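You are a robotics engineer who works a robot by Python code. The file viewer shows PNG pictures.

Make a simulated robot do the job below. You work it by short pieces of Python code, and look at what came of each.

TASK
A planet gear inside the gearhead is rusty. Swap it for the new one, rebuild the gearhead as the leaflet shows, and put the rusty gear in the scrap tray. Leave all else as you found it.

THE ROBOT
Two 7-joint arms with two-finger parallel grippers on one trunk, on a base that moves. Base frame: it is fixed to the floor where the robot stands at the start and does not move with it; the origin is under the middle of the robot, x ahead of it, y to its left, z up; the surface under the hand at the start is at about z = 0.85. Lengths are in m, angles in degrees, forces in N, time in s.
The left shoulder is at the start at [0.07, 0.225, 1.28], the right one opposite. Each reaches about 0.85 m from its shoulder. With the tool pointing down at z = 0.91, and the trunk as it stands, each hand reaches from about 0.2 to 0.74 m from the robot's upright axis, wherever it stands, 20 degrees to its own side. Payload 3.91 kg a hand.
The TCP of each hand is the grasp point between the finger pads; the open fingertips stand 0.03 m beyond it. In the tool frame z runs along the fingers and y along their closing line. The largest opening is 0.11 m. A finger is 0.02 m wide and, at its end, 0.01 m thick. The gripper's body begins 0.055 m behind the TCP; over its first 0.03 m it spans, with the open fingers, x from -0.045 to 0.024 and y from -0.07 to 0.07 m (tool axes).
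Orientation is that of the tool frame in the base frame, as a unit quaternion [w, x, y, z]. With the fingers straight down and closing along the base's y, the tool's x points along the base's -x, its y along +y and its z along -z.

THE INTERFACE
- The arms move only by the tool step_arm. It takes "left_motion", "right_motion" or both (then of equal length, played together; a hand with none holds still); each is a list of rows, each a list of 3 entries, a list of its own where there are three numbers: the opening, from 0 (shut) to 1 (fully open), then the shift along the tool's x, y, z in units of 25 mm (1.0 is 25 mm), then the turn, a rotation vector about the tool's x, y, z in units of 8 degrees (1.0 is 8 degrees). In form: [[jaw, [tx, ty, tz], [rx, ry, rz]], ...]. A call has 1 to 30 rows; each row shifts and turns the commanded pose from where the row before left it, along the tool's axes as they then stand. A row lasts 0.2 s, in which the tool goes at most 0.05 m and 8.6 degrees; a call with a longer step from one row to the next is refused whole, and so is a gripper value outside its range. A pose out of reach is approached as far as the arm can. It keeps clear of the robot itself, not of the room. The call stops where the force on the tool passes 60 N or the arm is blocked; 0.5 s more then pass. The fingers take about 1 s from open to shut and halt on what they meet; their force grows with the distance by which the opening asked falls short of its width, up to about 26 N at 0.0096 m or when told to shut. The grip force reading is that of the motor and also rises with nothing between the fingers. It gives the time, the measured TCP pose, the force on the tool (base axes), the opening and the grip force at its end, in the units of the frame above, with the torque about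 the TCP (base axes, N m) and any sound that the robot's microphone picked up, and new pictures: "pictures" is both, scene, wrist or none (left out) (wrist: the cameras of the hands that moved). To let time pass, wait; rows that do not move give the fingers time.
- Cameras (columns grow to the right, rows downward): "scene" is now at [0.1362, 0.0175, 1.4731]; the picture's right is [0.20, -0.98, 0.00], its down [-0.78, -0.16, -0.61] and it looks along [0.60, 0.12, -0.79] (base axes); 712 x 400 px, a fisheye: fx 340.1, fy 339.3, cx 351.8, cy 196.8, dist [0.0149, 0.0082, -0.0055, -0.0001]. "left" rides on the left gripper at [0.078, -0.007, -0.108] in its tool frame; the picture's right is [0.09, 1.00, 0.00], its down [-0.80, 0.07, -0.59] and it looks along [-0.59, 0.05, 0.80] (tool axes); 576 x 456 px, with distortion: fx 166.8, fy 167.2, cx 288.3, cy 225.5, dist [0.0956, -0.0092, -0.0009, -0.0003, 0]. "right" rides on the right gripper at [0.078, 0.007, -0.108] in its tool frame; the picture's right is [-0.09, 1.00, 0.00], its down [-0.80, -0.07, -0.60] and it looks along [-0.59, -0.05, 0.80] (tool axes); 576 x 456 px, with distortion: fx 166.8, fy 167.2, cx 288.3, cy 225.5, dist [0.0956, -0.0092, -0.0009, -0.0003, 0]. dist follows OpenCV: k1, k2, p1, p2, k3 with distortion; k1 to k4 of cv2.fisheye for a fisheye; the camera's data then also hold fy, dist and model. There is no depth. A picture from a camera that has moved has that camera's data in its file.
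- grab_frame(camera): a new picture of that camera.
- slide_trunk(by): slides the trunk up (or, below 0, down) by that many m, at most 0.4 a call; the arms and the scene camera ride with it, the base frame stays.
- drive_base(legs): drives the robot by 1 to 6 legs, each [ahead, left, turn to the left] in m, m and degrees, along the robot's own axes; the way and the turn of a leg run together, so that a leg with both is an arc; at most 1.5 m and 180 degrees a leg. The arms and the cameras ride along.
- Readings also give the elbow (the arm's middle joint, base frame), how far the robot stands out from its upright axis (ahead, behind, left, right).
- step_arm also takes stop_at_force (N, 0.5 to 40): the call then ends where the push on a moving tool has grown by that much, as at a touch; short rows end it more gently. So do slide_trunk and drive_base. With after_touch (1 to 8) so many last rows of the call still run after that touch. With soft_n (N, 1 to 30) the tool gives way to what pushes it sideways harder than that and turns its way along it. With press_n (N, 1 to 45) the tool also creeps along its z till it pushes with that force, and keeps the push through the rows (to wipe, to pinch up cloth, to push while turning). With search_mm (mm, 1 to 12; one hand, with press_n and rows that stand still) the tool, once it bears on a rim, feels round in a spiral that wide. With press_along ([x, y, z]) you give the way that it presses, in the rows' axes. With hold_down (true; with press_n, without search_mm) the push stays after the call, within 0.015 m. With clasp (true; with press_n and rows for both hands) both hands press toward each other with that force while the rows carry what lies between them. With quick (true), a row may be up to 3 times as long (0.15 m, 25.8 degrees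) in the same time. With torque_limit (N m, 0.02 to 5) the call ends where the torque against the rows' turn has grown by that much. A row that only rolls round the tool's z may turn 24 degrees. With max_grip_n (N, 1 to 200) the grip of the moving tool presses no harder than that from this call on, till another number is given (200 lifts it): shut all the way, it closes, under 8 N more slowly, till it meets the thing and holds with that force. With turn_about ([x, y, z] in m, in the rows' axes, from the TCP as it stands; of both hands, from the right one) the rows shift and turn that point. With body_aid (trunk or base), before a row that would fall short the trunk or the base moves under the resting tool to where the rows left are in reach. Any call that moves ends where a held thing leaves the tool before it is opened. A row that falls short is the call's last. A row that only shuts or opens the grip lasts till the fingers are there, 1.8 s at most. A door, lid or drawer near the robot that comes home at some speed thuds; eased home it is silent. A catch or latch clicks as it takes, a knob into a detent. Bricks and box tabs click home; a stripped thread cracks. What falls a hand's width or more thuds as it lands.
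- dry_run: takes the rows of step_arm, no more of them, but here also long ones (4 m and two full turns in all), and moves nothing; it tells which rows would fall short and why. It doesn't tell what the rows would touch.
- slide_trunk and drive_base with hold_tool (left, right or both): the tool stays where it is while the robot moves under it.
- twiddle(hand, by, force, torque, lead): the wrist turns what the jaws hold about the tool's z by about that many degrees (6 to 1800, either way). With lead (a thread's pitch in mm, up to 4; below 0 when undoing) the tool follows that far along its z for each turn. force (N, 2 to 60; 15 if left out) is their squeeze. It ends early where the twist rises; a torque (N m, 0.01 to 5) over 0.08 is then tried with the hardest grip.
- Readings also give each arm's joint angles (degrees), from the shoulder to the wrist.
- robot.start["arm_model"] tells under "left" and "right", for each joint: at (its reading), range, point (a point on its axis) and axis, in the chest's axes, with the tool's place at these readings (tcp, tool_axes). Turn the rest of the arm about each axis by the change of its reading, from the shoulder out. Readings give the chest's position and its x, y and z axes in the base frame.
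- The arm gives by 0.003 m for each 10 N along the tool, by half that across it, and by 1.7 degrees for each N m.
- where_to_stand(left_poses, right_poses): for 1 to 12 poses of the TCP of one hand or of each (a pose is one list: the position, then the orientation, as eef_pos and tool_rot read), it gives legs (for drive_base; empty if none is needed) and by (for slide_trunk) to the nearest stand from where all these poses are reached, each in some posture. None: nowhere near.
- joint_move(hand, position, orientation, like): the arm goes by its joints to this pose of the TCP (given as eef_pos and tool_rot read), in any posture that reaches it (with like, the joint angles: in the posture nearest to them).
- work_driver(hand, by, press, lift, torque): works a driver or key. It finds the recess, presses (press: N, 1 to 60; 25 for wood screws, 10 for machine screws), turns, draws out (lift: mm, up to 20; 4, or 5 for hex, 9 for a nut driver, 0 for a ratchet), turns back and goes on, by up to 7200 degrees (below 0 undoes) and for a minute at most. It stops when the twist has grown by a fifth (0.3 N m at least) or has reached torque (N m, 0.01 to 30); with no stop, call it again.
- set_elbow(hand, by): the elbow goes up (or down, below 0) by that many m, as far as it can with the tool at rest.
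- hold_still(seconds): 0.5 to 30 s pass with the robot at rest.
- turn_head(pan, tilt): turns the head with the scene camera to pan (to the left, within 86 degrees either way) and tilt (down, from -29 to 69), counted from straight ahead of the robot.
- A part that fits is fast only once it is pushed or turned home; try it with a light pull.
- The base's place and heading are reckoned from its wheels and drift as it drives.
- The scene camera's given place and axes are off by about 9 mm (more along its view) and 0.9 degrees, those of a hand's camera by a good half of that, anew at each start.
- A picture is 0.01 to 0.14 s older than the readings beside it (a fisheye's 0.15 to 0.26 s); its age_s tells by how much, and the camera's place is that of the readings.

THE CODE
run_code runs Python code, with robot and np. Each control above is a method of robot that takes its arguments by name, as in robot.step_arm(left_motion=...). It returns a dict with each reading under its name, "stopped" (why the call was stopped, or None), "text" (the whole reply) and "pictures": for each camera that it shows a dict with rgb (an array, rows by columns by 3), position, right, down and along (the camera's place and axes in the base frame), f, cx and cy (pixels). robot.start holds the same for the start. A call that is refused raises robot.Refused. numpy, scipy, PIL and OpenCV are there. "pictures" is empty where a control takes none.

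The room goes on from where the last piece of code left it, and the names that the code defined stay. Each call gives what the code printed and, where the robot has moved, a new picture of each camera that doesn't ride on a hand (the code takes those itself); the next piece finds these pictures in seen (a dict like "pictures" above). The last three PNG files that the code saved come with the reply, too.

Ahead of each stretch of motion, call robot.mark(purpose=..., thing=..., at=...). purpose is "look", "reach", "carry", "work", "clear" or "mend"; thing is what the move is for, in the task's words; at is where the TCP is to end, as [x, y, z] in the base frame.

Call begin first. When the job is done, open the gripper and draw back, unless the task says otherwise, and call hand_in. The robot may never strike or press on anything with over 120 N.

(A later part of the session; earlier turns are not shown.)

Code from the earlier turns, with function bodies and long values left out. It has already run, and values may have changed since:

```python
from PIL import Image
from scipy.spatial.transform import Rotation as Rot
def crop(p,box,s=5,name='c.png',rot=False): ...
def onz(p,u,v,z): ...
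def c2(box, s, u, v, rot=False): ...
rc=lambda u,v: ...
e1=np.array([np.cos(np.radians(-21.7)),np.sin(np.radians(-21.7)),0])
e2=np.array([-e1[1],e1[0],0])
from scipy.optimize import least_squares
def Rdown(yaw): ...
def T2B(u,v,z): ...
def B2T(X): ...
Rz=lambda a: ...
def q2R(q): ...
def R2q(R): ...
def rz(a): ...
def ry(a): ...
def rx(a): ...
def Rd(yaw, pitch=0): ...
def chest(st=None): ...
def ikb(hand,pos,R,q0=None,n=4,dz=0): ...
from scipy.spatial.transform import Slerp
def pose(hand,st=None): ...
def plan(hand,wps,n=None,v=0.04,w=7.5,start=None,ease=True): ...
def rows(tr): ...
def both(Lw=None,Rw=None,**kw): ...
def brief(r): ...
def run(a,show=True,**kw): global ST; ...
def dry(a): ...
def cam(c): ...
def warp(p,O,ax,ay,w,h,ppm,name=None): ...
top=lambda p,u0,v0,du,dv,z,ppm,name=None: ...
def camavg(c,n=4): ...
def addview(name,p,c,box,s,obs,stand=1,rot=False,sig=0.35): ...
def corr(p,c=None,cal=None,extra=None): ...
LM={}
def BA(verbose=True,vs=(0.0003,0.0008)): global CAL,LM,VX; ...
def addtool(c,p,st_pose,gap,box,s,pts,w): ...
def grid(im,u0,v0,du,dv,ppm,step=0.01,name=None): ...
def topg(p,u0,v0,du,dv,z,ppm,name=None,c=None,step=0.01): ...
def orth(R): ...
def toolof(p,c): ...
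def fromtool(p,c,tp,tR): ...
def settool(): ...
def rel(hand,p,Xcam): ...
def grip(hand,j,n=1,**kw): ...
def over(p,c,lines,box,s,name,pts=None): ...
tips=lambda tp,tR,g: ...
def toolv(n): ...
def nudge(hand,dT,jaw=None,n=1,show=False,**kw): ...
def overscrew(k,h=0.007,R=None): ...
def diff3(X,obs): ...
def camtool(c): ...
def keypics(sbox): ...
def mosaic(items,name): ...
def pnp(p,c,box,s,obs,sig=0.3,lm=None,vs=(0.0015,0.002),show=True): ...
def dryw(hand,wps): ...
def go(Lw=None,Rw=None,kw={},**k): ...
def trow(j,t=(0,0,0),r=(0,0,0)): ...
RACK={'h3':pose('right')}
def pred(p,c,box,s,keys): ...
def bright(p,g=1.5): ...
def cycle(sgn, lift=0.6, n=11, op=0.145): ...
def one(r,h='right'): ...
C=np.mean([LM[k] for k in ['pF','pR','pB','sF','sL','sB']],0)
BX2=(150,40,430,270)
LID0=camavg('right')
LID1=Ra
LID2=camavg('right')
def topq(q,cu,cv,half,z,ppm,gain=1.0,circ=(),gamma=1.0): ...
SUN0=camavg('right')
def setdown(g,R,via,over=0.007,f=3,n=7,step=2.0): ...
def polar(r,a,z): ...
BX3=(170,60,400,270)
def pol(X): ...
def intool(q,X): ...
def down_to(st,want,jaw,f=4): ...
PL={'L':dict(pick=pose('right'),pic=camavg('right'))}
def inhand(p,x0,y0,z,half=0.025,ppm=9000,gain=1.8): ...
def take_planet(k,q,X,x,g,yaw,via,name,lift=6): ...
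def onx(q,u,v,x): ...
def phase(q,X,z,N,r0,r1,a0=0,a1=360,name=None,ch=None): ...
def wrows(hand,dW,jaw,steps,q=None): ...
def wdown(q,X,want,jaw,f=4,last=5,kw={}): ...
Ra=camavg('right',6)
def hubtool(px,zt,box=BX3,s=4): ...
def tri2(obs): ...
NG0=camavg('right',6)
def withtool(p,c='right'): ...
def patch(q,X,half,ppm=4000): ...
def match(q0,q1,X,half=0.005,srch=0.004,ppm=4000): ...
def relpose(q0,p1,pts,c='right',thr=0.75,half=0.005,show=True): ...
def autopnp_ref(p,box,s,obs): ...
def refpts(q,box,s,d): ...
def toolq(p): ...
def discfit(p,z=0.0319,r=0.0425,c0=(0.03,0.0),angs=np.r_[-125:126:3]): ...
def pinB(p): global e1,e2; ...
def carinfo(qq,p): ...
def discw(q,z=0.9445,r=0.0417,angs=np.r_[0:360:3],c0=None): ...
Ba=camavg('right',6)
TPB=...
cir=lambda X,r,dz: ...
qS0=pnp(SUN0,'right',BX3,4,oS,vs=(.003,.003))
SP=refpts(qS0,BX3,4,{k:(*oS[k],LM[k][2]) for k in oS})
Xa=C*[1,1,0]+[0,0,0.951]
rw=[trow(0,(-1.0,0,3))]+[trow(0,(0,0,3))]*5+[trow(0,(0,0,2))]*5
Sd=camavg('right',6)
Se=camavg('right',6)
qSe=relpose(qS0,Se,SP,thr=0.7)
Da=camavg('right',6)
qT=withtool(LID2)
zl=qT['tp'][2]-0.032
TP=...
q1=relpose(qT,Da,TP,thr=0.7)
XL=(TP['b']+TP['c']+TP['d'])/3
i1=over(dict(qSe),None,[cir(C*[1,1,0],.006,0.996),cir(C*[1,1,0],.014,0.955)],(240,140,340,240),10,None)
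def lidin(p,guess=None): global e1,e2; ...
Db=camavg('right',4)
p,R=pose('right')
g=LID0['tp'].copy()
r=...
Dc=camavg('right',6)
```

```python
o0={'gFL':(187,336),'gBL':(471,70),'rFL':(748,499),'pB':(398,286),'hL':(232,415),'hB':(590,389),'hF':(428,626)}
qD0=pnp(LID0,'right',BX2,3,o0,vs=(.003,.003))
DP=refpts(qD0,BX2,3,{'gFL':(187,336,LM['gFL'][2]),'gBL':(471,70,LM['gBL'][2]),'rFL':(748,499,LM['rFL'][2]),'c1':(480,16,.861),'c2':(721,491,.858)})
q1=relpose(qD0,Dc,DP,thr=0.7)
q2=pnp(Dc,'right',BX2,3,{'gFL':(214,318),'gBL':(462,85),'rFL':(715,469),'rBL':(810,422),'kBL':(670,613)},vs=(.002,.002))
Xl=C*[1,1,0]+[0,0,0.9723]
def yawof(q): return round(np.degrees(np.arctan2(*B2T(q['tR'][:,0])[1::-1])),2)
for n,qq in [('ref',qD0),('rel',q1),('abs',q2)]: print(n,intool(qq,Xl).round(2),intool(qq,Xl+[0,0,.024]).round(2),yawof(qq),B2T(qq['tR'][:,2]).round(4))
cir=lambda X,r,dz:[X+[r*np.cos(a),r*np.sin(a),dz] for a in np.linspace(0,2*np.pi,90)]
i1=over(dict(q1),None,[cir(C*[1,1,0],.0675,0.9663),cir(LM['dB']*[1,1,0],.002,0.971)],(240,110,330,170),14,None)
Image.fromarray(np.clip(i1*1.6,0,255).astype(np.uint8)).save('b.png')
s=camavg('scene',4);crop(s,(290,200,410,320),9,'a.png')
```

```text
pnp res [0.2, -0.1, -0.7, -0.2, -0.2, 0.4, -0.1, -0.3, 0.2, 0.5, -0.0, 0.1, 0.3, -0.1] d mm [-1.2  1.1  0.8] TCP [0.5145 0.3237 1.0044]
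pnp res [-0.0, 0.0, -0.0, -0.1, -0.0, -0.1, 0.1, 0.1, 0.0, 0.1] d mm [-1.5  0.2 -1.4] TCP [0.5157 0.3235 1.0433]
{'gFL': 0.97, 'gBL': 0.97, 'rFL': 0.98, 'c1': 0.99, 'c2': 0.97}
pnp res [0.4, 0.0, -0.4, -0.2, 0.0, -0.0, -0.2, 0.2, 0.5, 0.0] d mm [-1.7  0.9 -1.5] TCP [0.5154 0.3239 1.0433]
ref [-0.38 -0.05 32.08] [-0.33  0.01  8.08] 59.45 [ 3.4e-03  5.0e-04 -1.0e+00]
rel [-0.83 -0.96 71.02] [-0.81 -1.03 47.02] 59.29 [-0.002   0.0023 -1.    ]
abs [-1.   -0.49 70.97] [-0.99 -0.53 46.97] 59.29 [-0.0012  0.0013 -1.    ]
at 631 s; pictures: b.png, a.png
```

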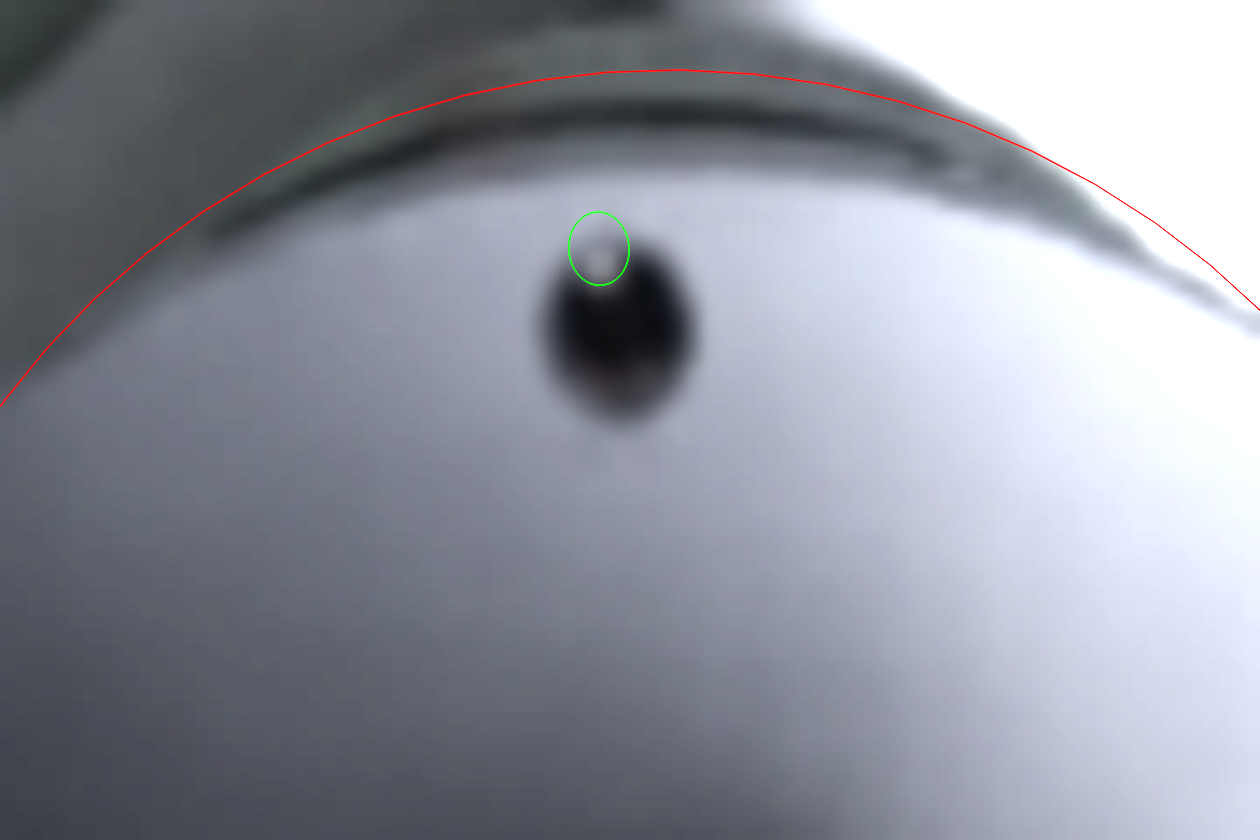

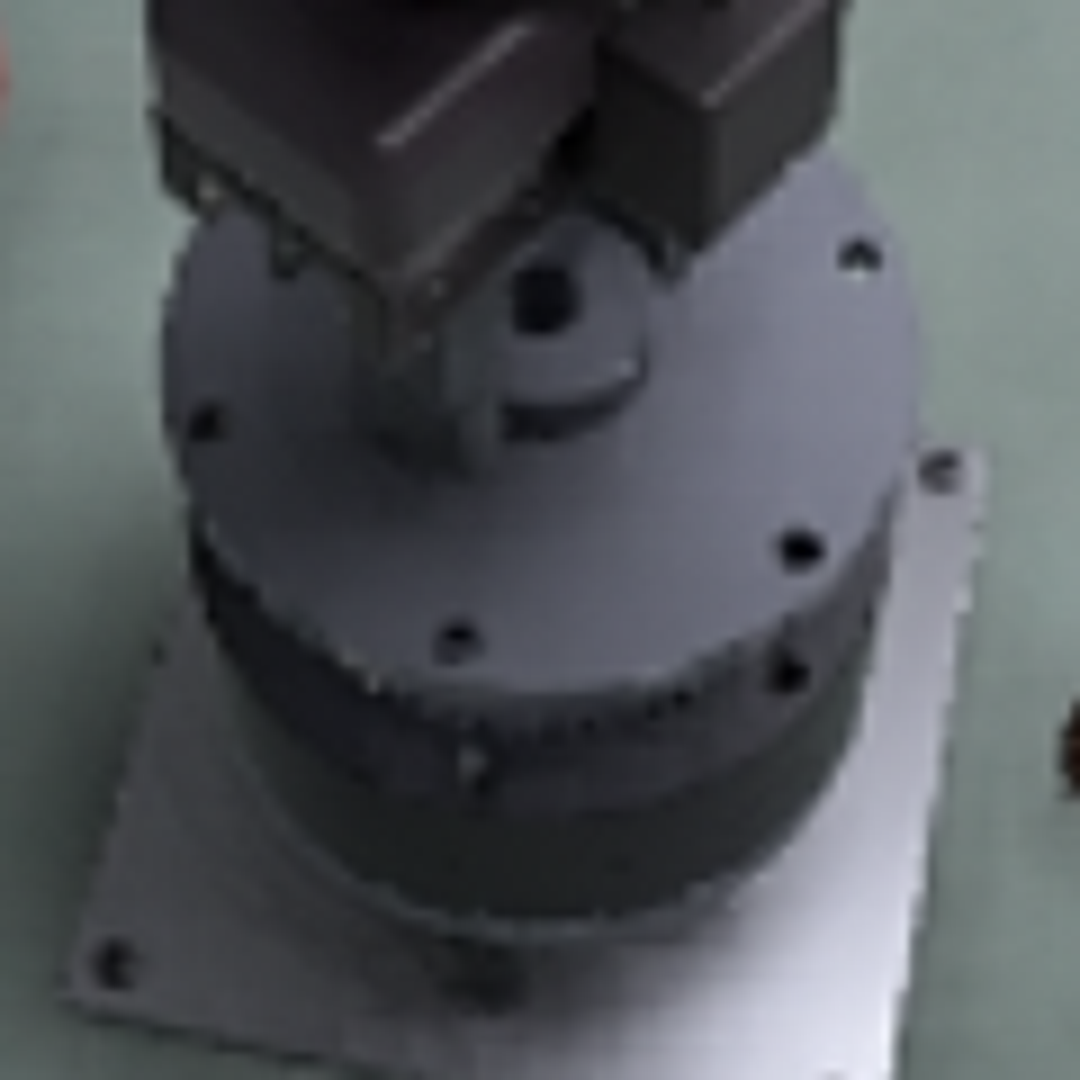

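```python
rw=[trow(0,(-2.0,-0.8,3),(0,0,-0.9))]+[trow(0,(0,0,3.5))]*4+[trow(0,(0.2,0,4)),trow(0,(0.2,0,4)),trow(0,(0,0,4)),trow(0,(0,0,3.5))]
r=run({'right_motion':rw},stop_at_force=5,show=False);one(r)
Dd=camavg('right',6);q1=relpose(qD0,Dd,DP,thr=0.7)
print(intool(q1,Xl).round(2),yawof(q1),B2T(q1['tR'][:,2]).round(4),lidin(Dd))
mosaic([(Dd,BX2,3),(LID0,BX2,3)],'a.png')
bx=(265,140,305,170)
i1=over(dict(q1),None,[cir(LM['dB']*[1,1,0],.002,0.971)],bx,18,None);i0=over(dict(qD0),None,[cir(LM['dB']*[1,1,0],.002,0.971)],bx,18,None)
Image.fromarray(np.clip(np.hstack([i1,i0])*1.5,0,255).astype(np.uint8)).save('b.png')
```

```text
t 633.5 [0.5144 0.3233 1.009 ] z [-0.    -0.003 -1.   ] F [-1.1, 0.0, -3.2] M [0.0, 0.02, -0.02] gap 0.0379 25.3 q [111.2, -2.6, -112.5, 94.6, -64.9, 19.1, -52.8]  []
pnp res [-0.1, -0.0, -0.0, 0.1, 0.0, -0.0, 0.0, -0.0, -0.0, -0.0] d mm [-2.1  1.   0. ] TCP [0.515  0.3228 1.0109]
{'gFL': 0.96, 'gBL': 0.99, 'rFL': 0.99, 'c1': 1.0, 'c2': 0.99}
[ 0.22 -0.73 38.64] 59.8 [-0.0032  0.0017 -1.    ] (array([0.34, 0.1 ]), np.float64(0.46), np.float64(0.0109), [0.53, 0.92, 0.99, 0.98], array([-0.15,  0.08,  0.15,  0.08,  0.  , -0.17]))
at 634 s; pictures: scene, a.png, b.png
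```

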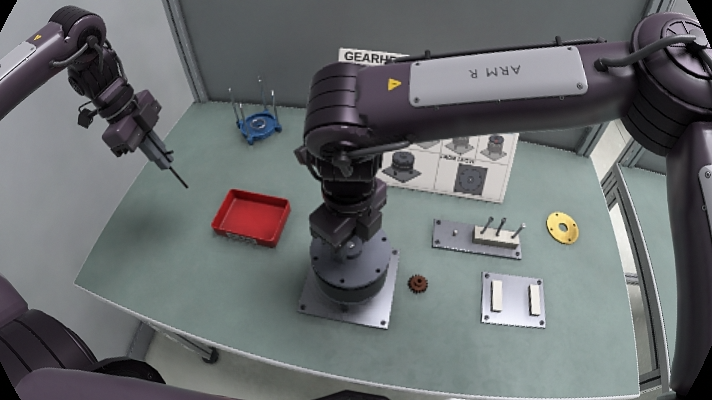

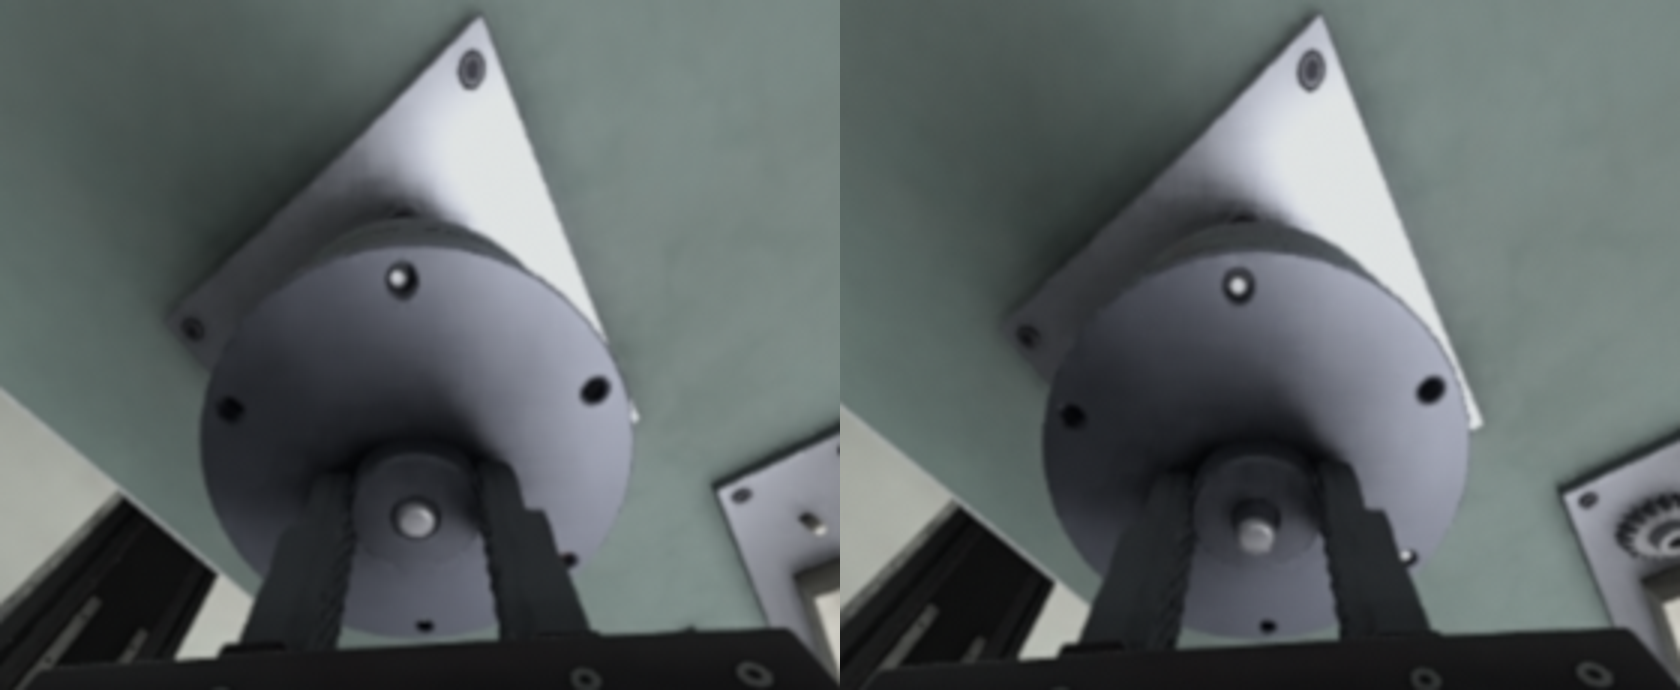

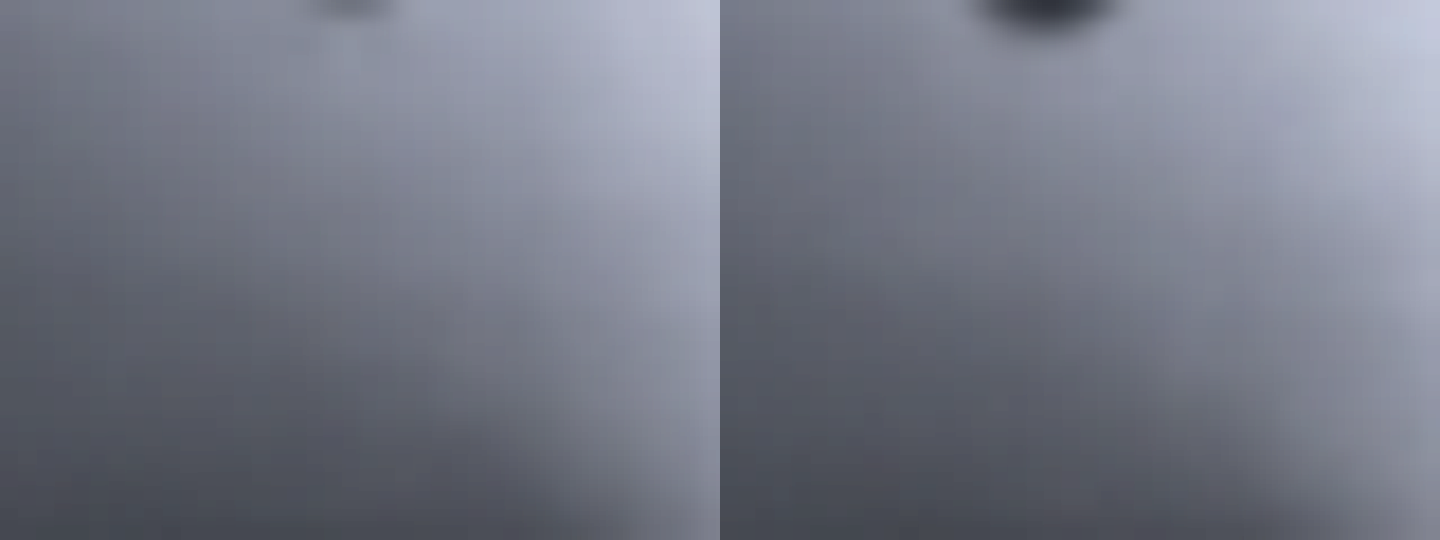

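```python
rw=[trow(0,(-0.7,-0.75,0.6),(0,0,-0.5))]+[trow(0,(0,0,1.5))]*7
r=run({'right_motion':rw},stop_at_force=7,show=False);one(r)
De=camavg('right',6);q1=relpose(qD0,De,DP,thr=0.7)
print(intool(q1,Xl).round(2),yawof(q1),B2T(q1['tR'][:,2]).round(4),lidin(De))
mosaic([(De,BX2,3),(LID0,BX2,3)],'a.png')
s=camavg('scene',4);crop(s,(290,200,410,320),9,'b.png')
```

```text
t 635.9 [0.5148 0.3245 1.0007] z [ 0.     0.003 -1.   ] F [-0.8, 0.8, -3.5] M [-0.04, 0.03, 0.01] gap 0.038 25.8 q [110.4, -2.6, -113.1, 94.9, -64.1, 18.0, -53.5] stopped in row 8 (right hand): the force on the tool changed by as much as was asked; the commanded pose now lies on the row's line, as far along as the tool got []
pnp res [0.1, 0.2, -0.0, -0.0, -0.0, 0.0, 0.0, -0.1, -0.1, 0.0] d mm [-1.1  0.6 -0.9] TCP [0.514  0.3227 1.003 ]
{'gFL': 0.98, 'gBL': 1.0, 'rFL': 0.99, 'c1': 1.0, 'c2': 0.99}
[ 0.6   0.06 30.68] 60.68 [-0.0013  0.0061 -1.    ] (array([0.14, 0.03]), np.float64(0.83), np.float64(0.0117), [0.0, 0.92, 0.99, 0.99], array([-0.16, -0.12, -0.03,  0.2 ,  0.18, -0.07]))
at 636 s; pictures: scene, a.png, b.png
```

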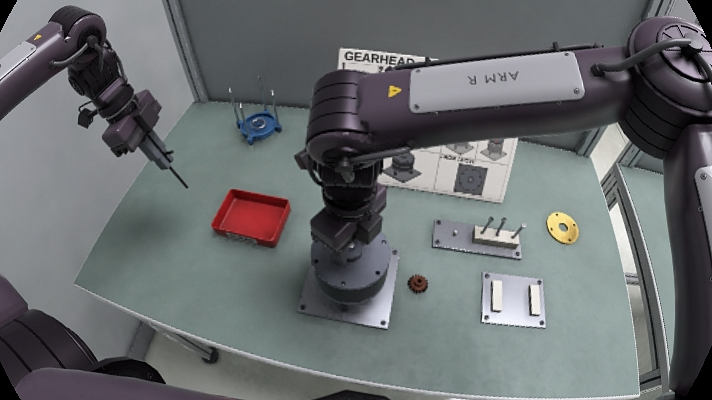

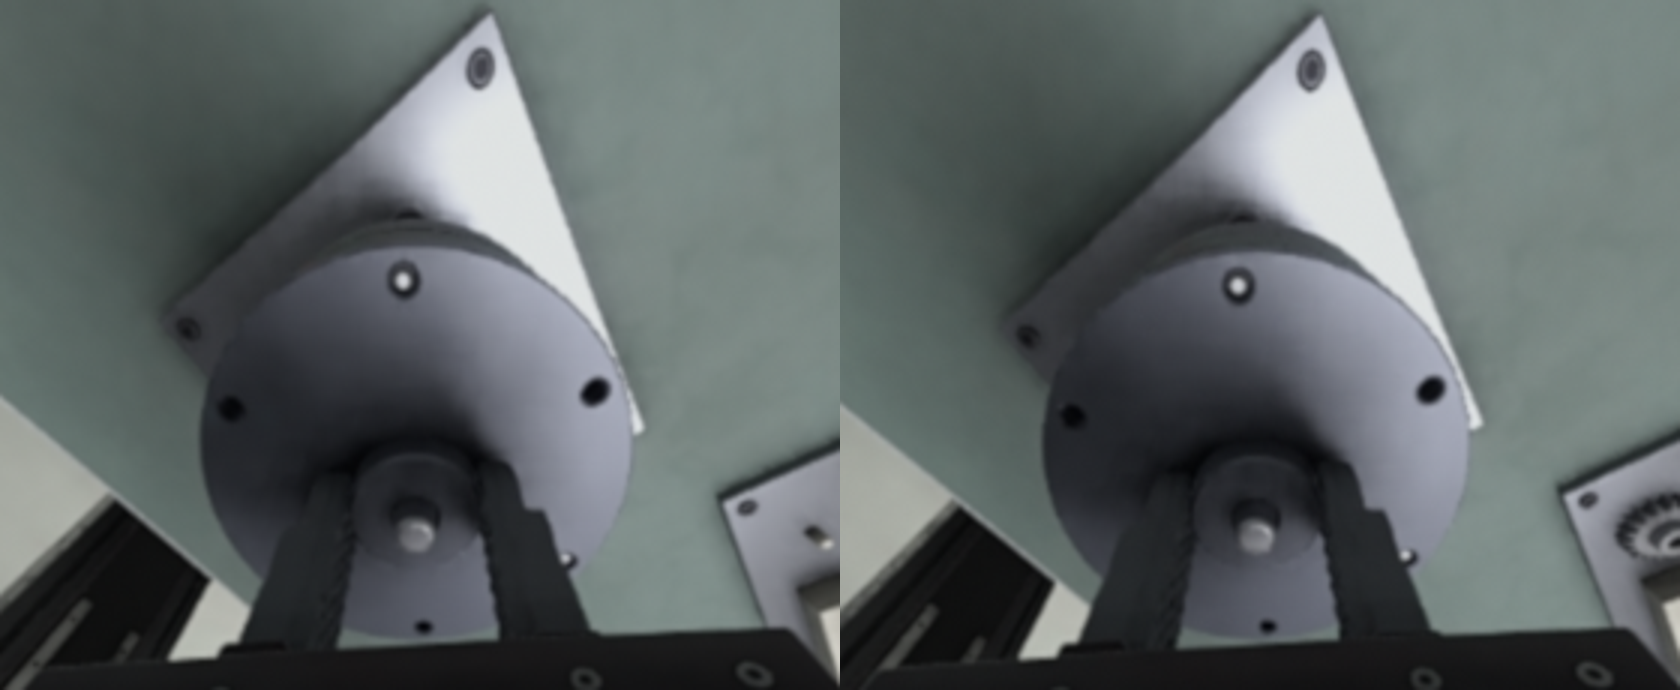

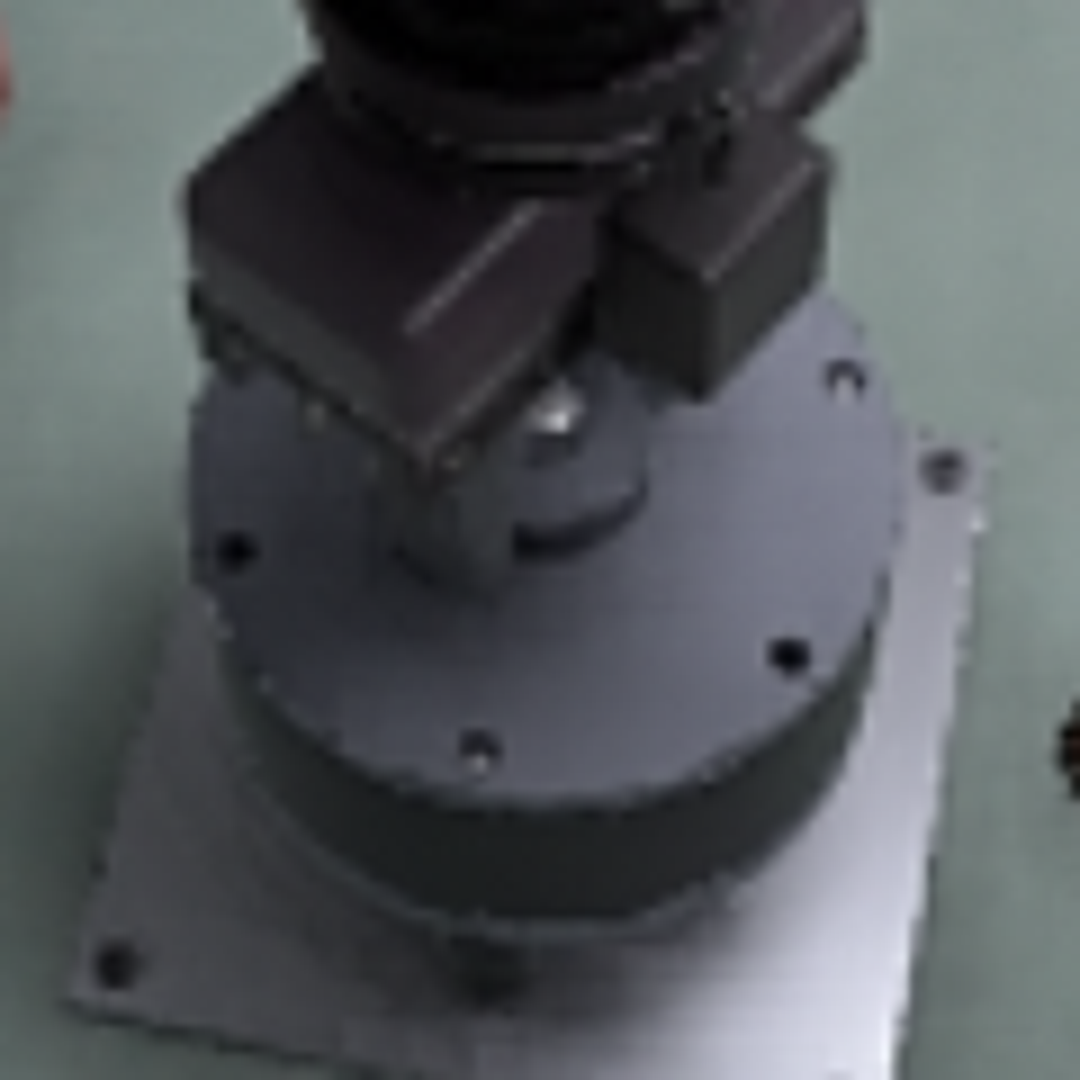

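```python
p,R=pose('right')
robot.mark(purpose='clear',thing='lid',at=[float(x) for x in p+[0,0,0.035]])
r=run({'right_motion':[trow(0,(0,0,0.2)),trow(0.43),trow(0.43,(0,0,-6)),trow(0.43,(0,0,-14))]},show=False)
print({k:(type(v),) for k,v in RACK.items()})
def rk(k):
    v=RACK[k];return np.array(v[0] if isinstance(v,tuple) else v)
g=rk('h1');g=g if g[1]<0 or abs(g[1]-0.0735)>0.01 else T2B(*g);print(B2T(g))
robot.mark(purpose='reach',thing='screw',at=[float(x) for x in g])
r=go(Rw=[(p+[0,0,0.04],R,0.4),(T2B(0.61,0.15,1.035),Rd(-120),0.22),(g+[0,0,0.04],Rd(-120),0.2),(g+[0,0,0.016],Rd(-120),0.2,0.012)],kw=dict(show=False));one(r)
W0=camavg('right',6)
crop(W0,BX3,6,'a.png')
pred(W0,'right',BX3,6,['h1','h2','h3','rFL','rBL','rFR','kBL','kBR','kFL','kFR'])
s=camavg('scene',4);crop(s,(290,170,560,340),6,'b.png')
```

```text
{'h3': (<class 'tuple'>,), 'h2': (<class 'tuple'>,), 'h1': (<class 'tuple'>,)}
[0.64956338 0.07348139 0.961     ]
t 640.3 [0.6492 0.0743 0.9764] z [-0.002 -0.001 -1.   ] F [-0.4, 0.7, -0.1] M [0.0, -0.01, 0.01] gap 0.0229 0.1 q [108.2, 27.9, -125.1, 86.8, -64.3, 17.1, -92.3]  []
{'h1': [717, 726], 'h2': [804, 850], 'h3': [878, 954], 'rFL': [332, 351], 'rBL': [536, 148], 'rFR': [820, 999], 'kBL': [495, 918], 'kBR': [738, 1176], 'kFL': [261, 1062], 'kFR': [526, 1274]}
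at 640 s; pictures: scene, a.png, b.png
```

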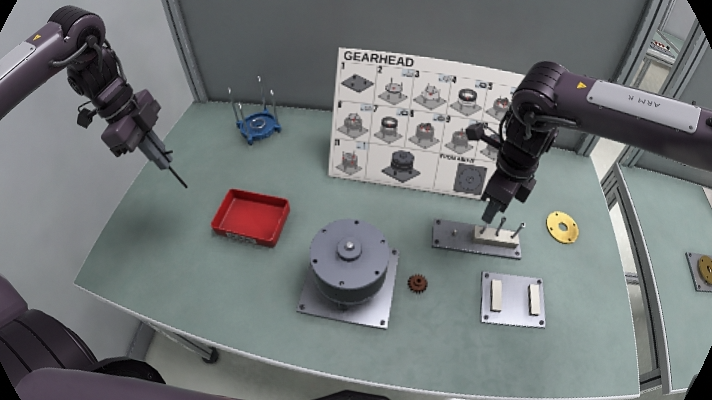

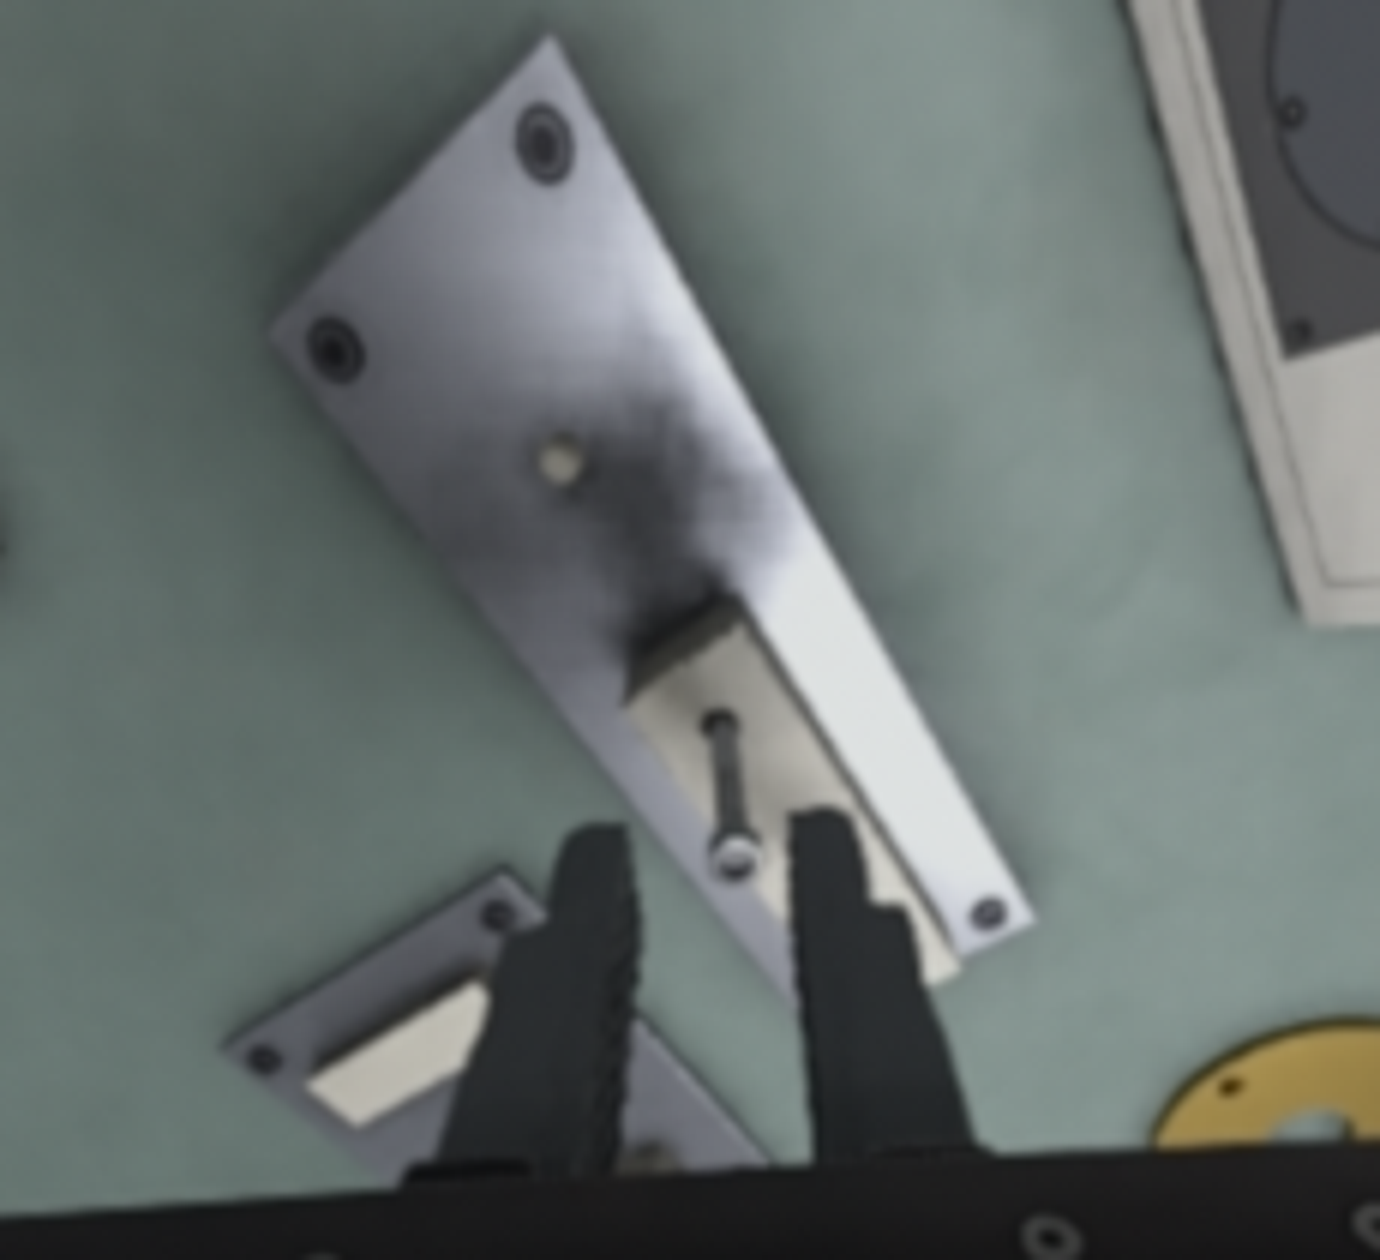

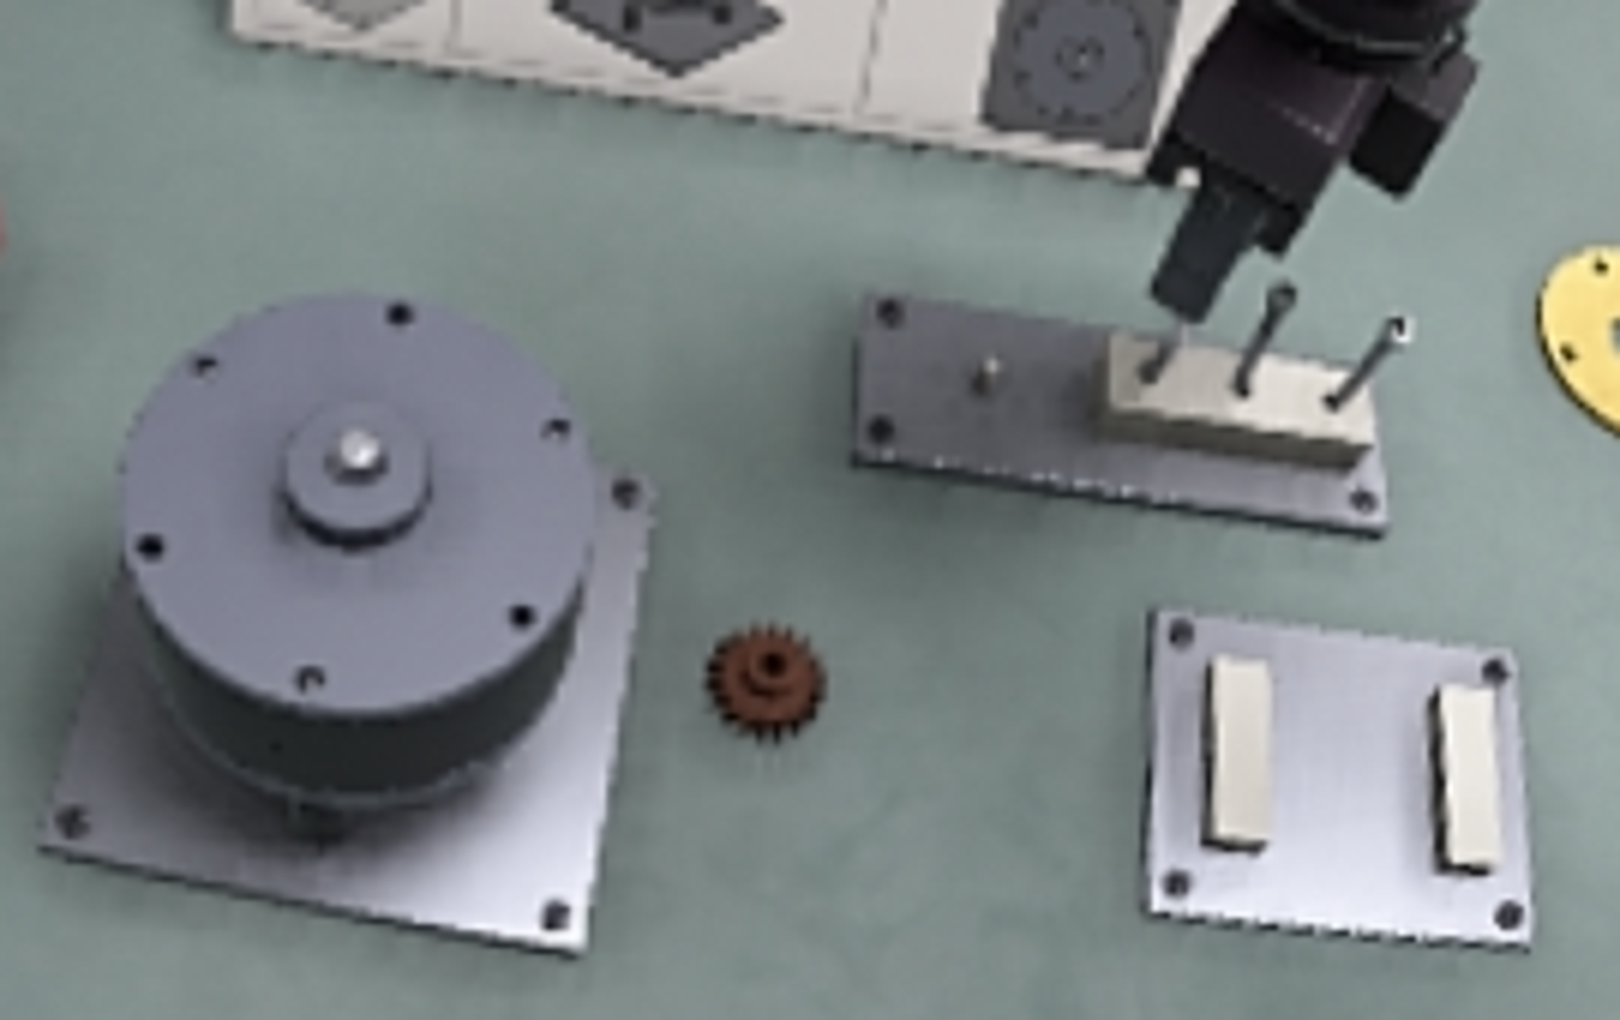

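```python
qW=pnp(W0,'right',BX3,6,{'rFL':(336,350),'rBL':(545,144),'kBL':(497,915),'kFL':(263,1059),'h1':(718,724)},vs=(.002,.002))
qN=withtool(NG0);qRa=withtool(Ra);qBa=relpose(withtool(PL['B']['tpic2']),Ba,TPB,thr=.7,show=False)
X1,res=tri2([(qW,c2(BX3,6,736,859)),(qN,c2(BX3,4,524,444)),(qRa,c2(BX3,4,519,372)),(qBa,c2(BX3,4,881,83))]);print(B2T(X1).round(4),res)
for z in (X1[2]-0.001,X1[2],X1[2]+0.001):
    X=onz(qW,*c2(BX3,6,736,859),z);print(B2T(X).round(4),intool(qW,X).round(2))
print(B2T(LM['h1']).round(4))
```

```text
pnp res [0.1, -0.3, -0.6, 0.2, 0.1, 0.1, 0.0, -0.0, 0.4, 0.0] d mm [-0.6  0.5  0.6] TCP [0.6498 0.0728 0.9798]
[0.6511 0.0659 0.9357] [array([ 0.9, -0.1]), array([-0.9,  1.4]), array([ 1.3, -0.7]), array([-1.4,  2.3])]
[0.6499 0.0659 0.9347] [-5.98  3.51 45.12]
[0.6502 0.0663 0.9357] [-5.43  3.53 44.12]
[0.6505 0.0668 0.9367] [-4.88  3.55 43.12]
[0.6506 0.071  0.8852]
at 640 s; pictures: none, as the robot has not moved
```

```python
def alignz(R,d):
    z=R[:,2];ax=np.cross(z,d);s=np.linalg.norm(ax)
    return Rot.from_rotvec(ax/max(s,1e-9)*np.arcsin(s)).as_matrix()@R
def relrows(q,pts,jaw):
    """rows that take the tool from its seen pose q through (pos,R[,jaw]) poses in the cameras' world"""
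    tr=[(q['tp'],q['tR'],jaw)]+[(a[0],a[1],a[2] if len(a)>2 else jaw) for a in pts]
    return rows(tr)
def slerpR(R0,R1,t): return Slerp([0,1],Rot.from_matrix(np.array([R0,R1])))(t).as_matrix()
Xh=onz(qW,*c2(BX3,6,736,859),0.9357);Xp=LM['h1']*[1,1,0]+[0,0,0.873]
d=(Xp-Xh)/np.linalg.norm(Xp-Xh);Rg=alignz(qW['tR'],d)
tpg=Xh-Rg@np.array([0.0005,0,0.0255])
pts=[((qW['tp']+tpg-d*0.009)/2,slerpR(qW['tR'],Rg,.5),0.19),(tpg-d*0.009,Rg,0.18),(tpg-d*0.004,Rg,0.17),(tpg,Rg,0.17)]
r=run({'right_motion':relrows(qW,pts,0.18)},stop_at_force=2.5,show=False);one(r)
W1=camavg('right',6)
def toolover(p,lines,box,s,gain=1.5):
    return np.clip(over(toolq(p),None,lines,box,s,None)*gain,0,255).astype(np.uint8)
tc=lambda x,y,z,r:[np.array([x+r*np.cos(a),y+r*np.sin(a),z])/1000 for a in np.linspace(0,2*np.pi,50)]
BS=(262,165,318,228)
Image.fromarray(toolover(W1,[tc(0.5,0,25.5,4.25),tc(0.5,0,76,2.5),[np.array([0.5,0,z])/1000 for z in (30,50,76)]],BS,14)).save('a.png')
```

```text
t 641.6 [0.6492 0.0663 0.9571] z [ 0.007  0.069 -0.998] F [-0.5, 0.5, -0.5] M [-0.02, 0.02, 0.04] gap 0.0185 0.1 q [105.8, 31.6, -125.2, 87.0, -60.1, 16.6, -94.5]  []
at 642 s; pictures: scene, a.png
```

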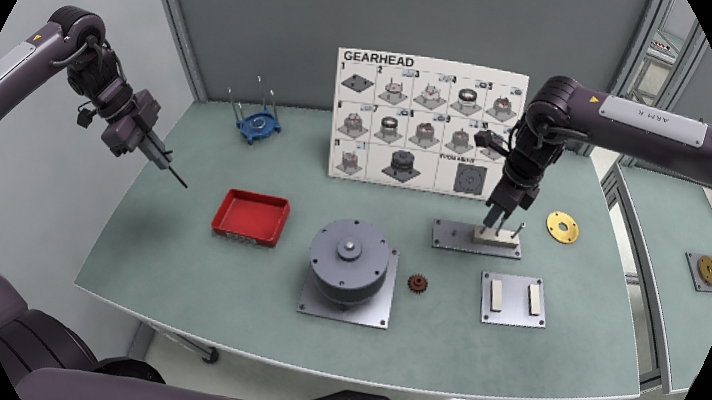

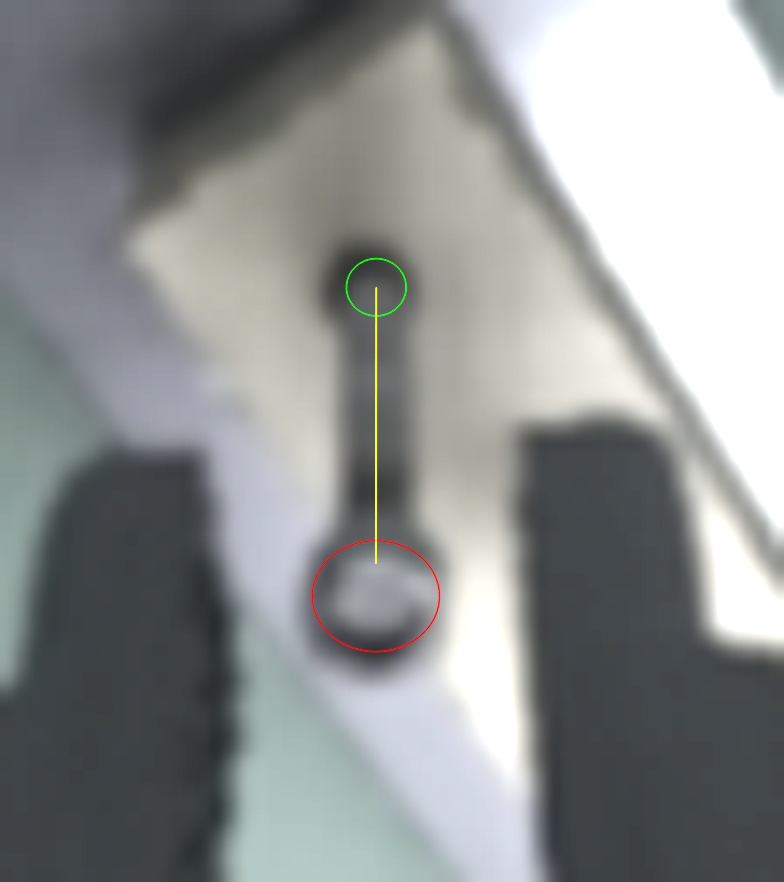

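```python
r=grip('right',0,show=False,max_grip_n=200);one(r)
assert 0.007<r['right_finger_gap']<0.0105
p,R=pose('right');pv=p+R@np.array([0,0,0.088]);Rv=Rd(-120)
g=LM['hB']*[1,1,0]+[0,0,1.079]
robot.mark(purpose='carry',thing='screw',at=[float(x) for x in LM['hB']*[1,1,0]+[0,0,1.006]])
r=go(Rw=[(pv+[0,0,0.088+0.008],Rv,0,0.006),(pv+[0,0,0.088+0.035],Rv,0,0.012),(T2B(0.64,0.11,1.06),Rd(-112),0),(T2B(0.61,0.22,1.10),Rd(-85),0),(g+[0,0,0.016],Rd(-58),0),(g,Rd(-58),0,0.01)],kw=dict(show=False));one(r)
W2=camavg('right',6)
crop(W2,BX3,6,'a.png')
pred(W2,'right',BX3,6,['hB','hL','hF','pB','pR','pF','shaft','gFL','gFR','gBL','gBR'])
Image.fromarray(toolover(W2,[tc(0.5,0,25.5,4.25),tc(0.5,0,100,2.5),[np.array([0.5,0,z])/1000 for z in (30,50,76,100)]],(262,160,318,228),14,2.0)).save('b.png')
s=camavg('scene',6);crop(s,(310,180,410,280),10,'c.png')
```

```text
t 642.3 [0.6485 0.0639 0.9579] z [ 0.003  0.076 -0.997] F [-0.6, -0.2, 2.4] M [0.03, -0.01, -0.03] gap 0.0087 26.7 q [105.7, 31.8, -125.1, 86.8, -60.0, 17.0, -94.8]  [('right_mean force', [-0.24, 0.13, 0.49])]
t 646.0 [0.5742 0.3227 1.0794] z [ 0.005  0.003 -1.   ] F [0.5, -0.4, 0.4] M [0.0, -0.03, 0.03] gap 0.0086 25.3 q [119.9, -4.3, -114.6, 83.8, -66.1, 31.9, -123.8]  []
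{'hB': [706, 687], 'hL': [363, 130], 'hF': [237, 698], 'pB': [694, 354], 'pR': [496, 817], 'pF': [119, 361], 'shaft': [419, 578], 'gFL': [310, -141], 'gFR': [191, 556], 'gBL': [897, 302], 'gBR': [649, 786]}
at 646 s; pictures: scene, a.png, b.png, c.png
```

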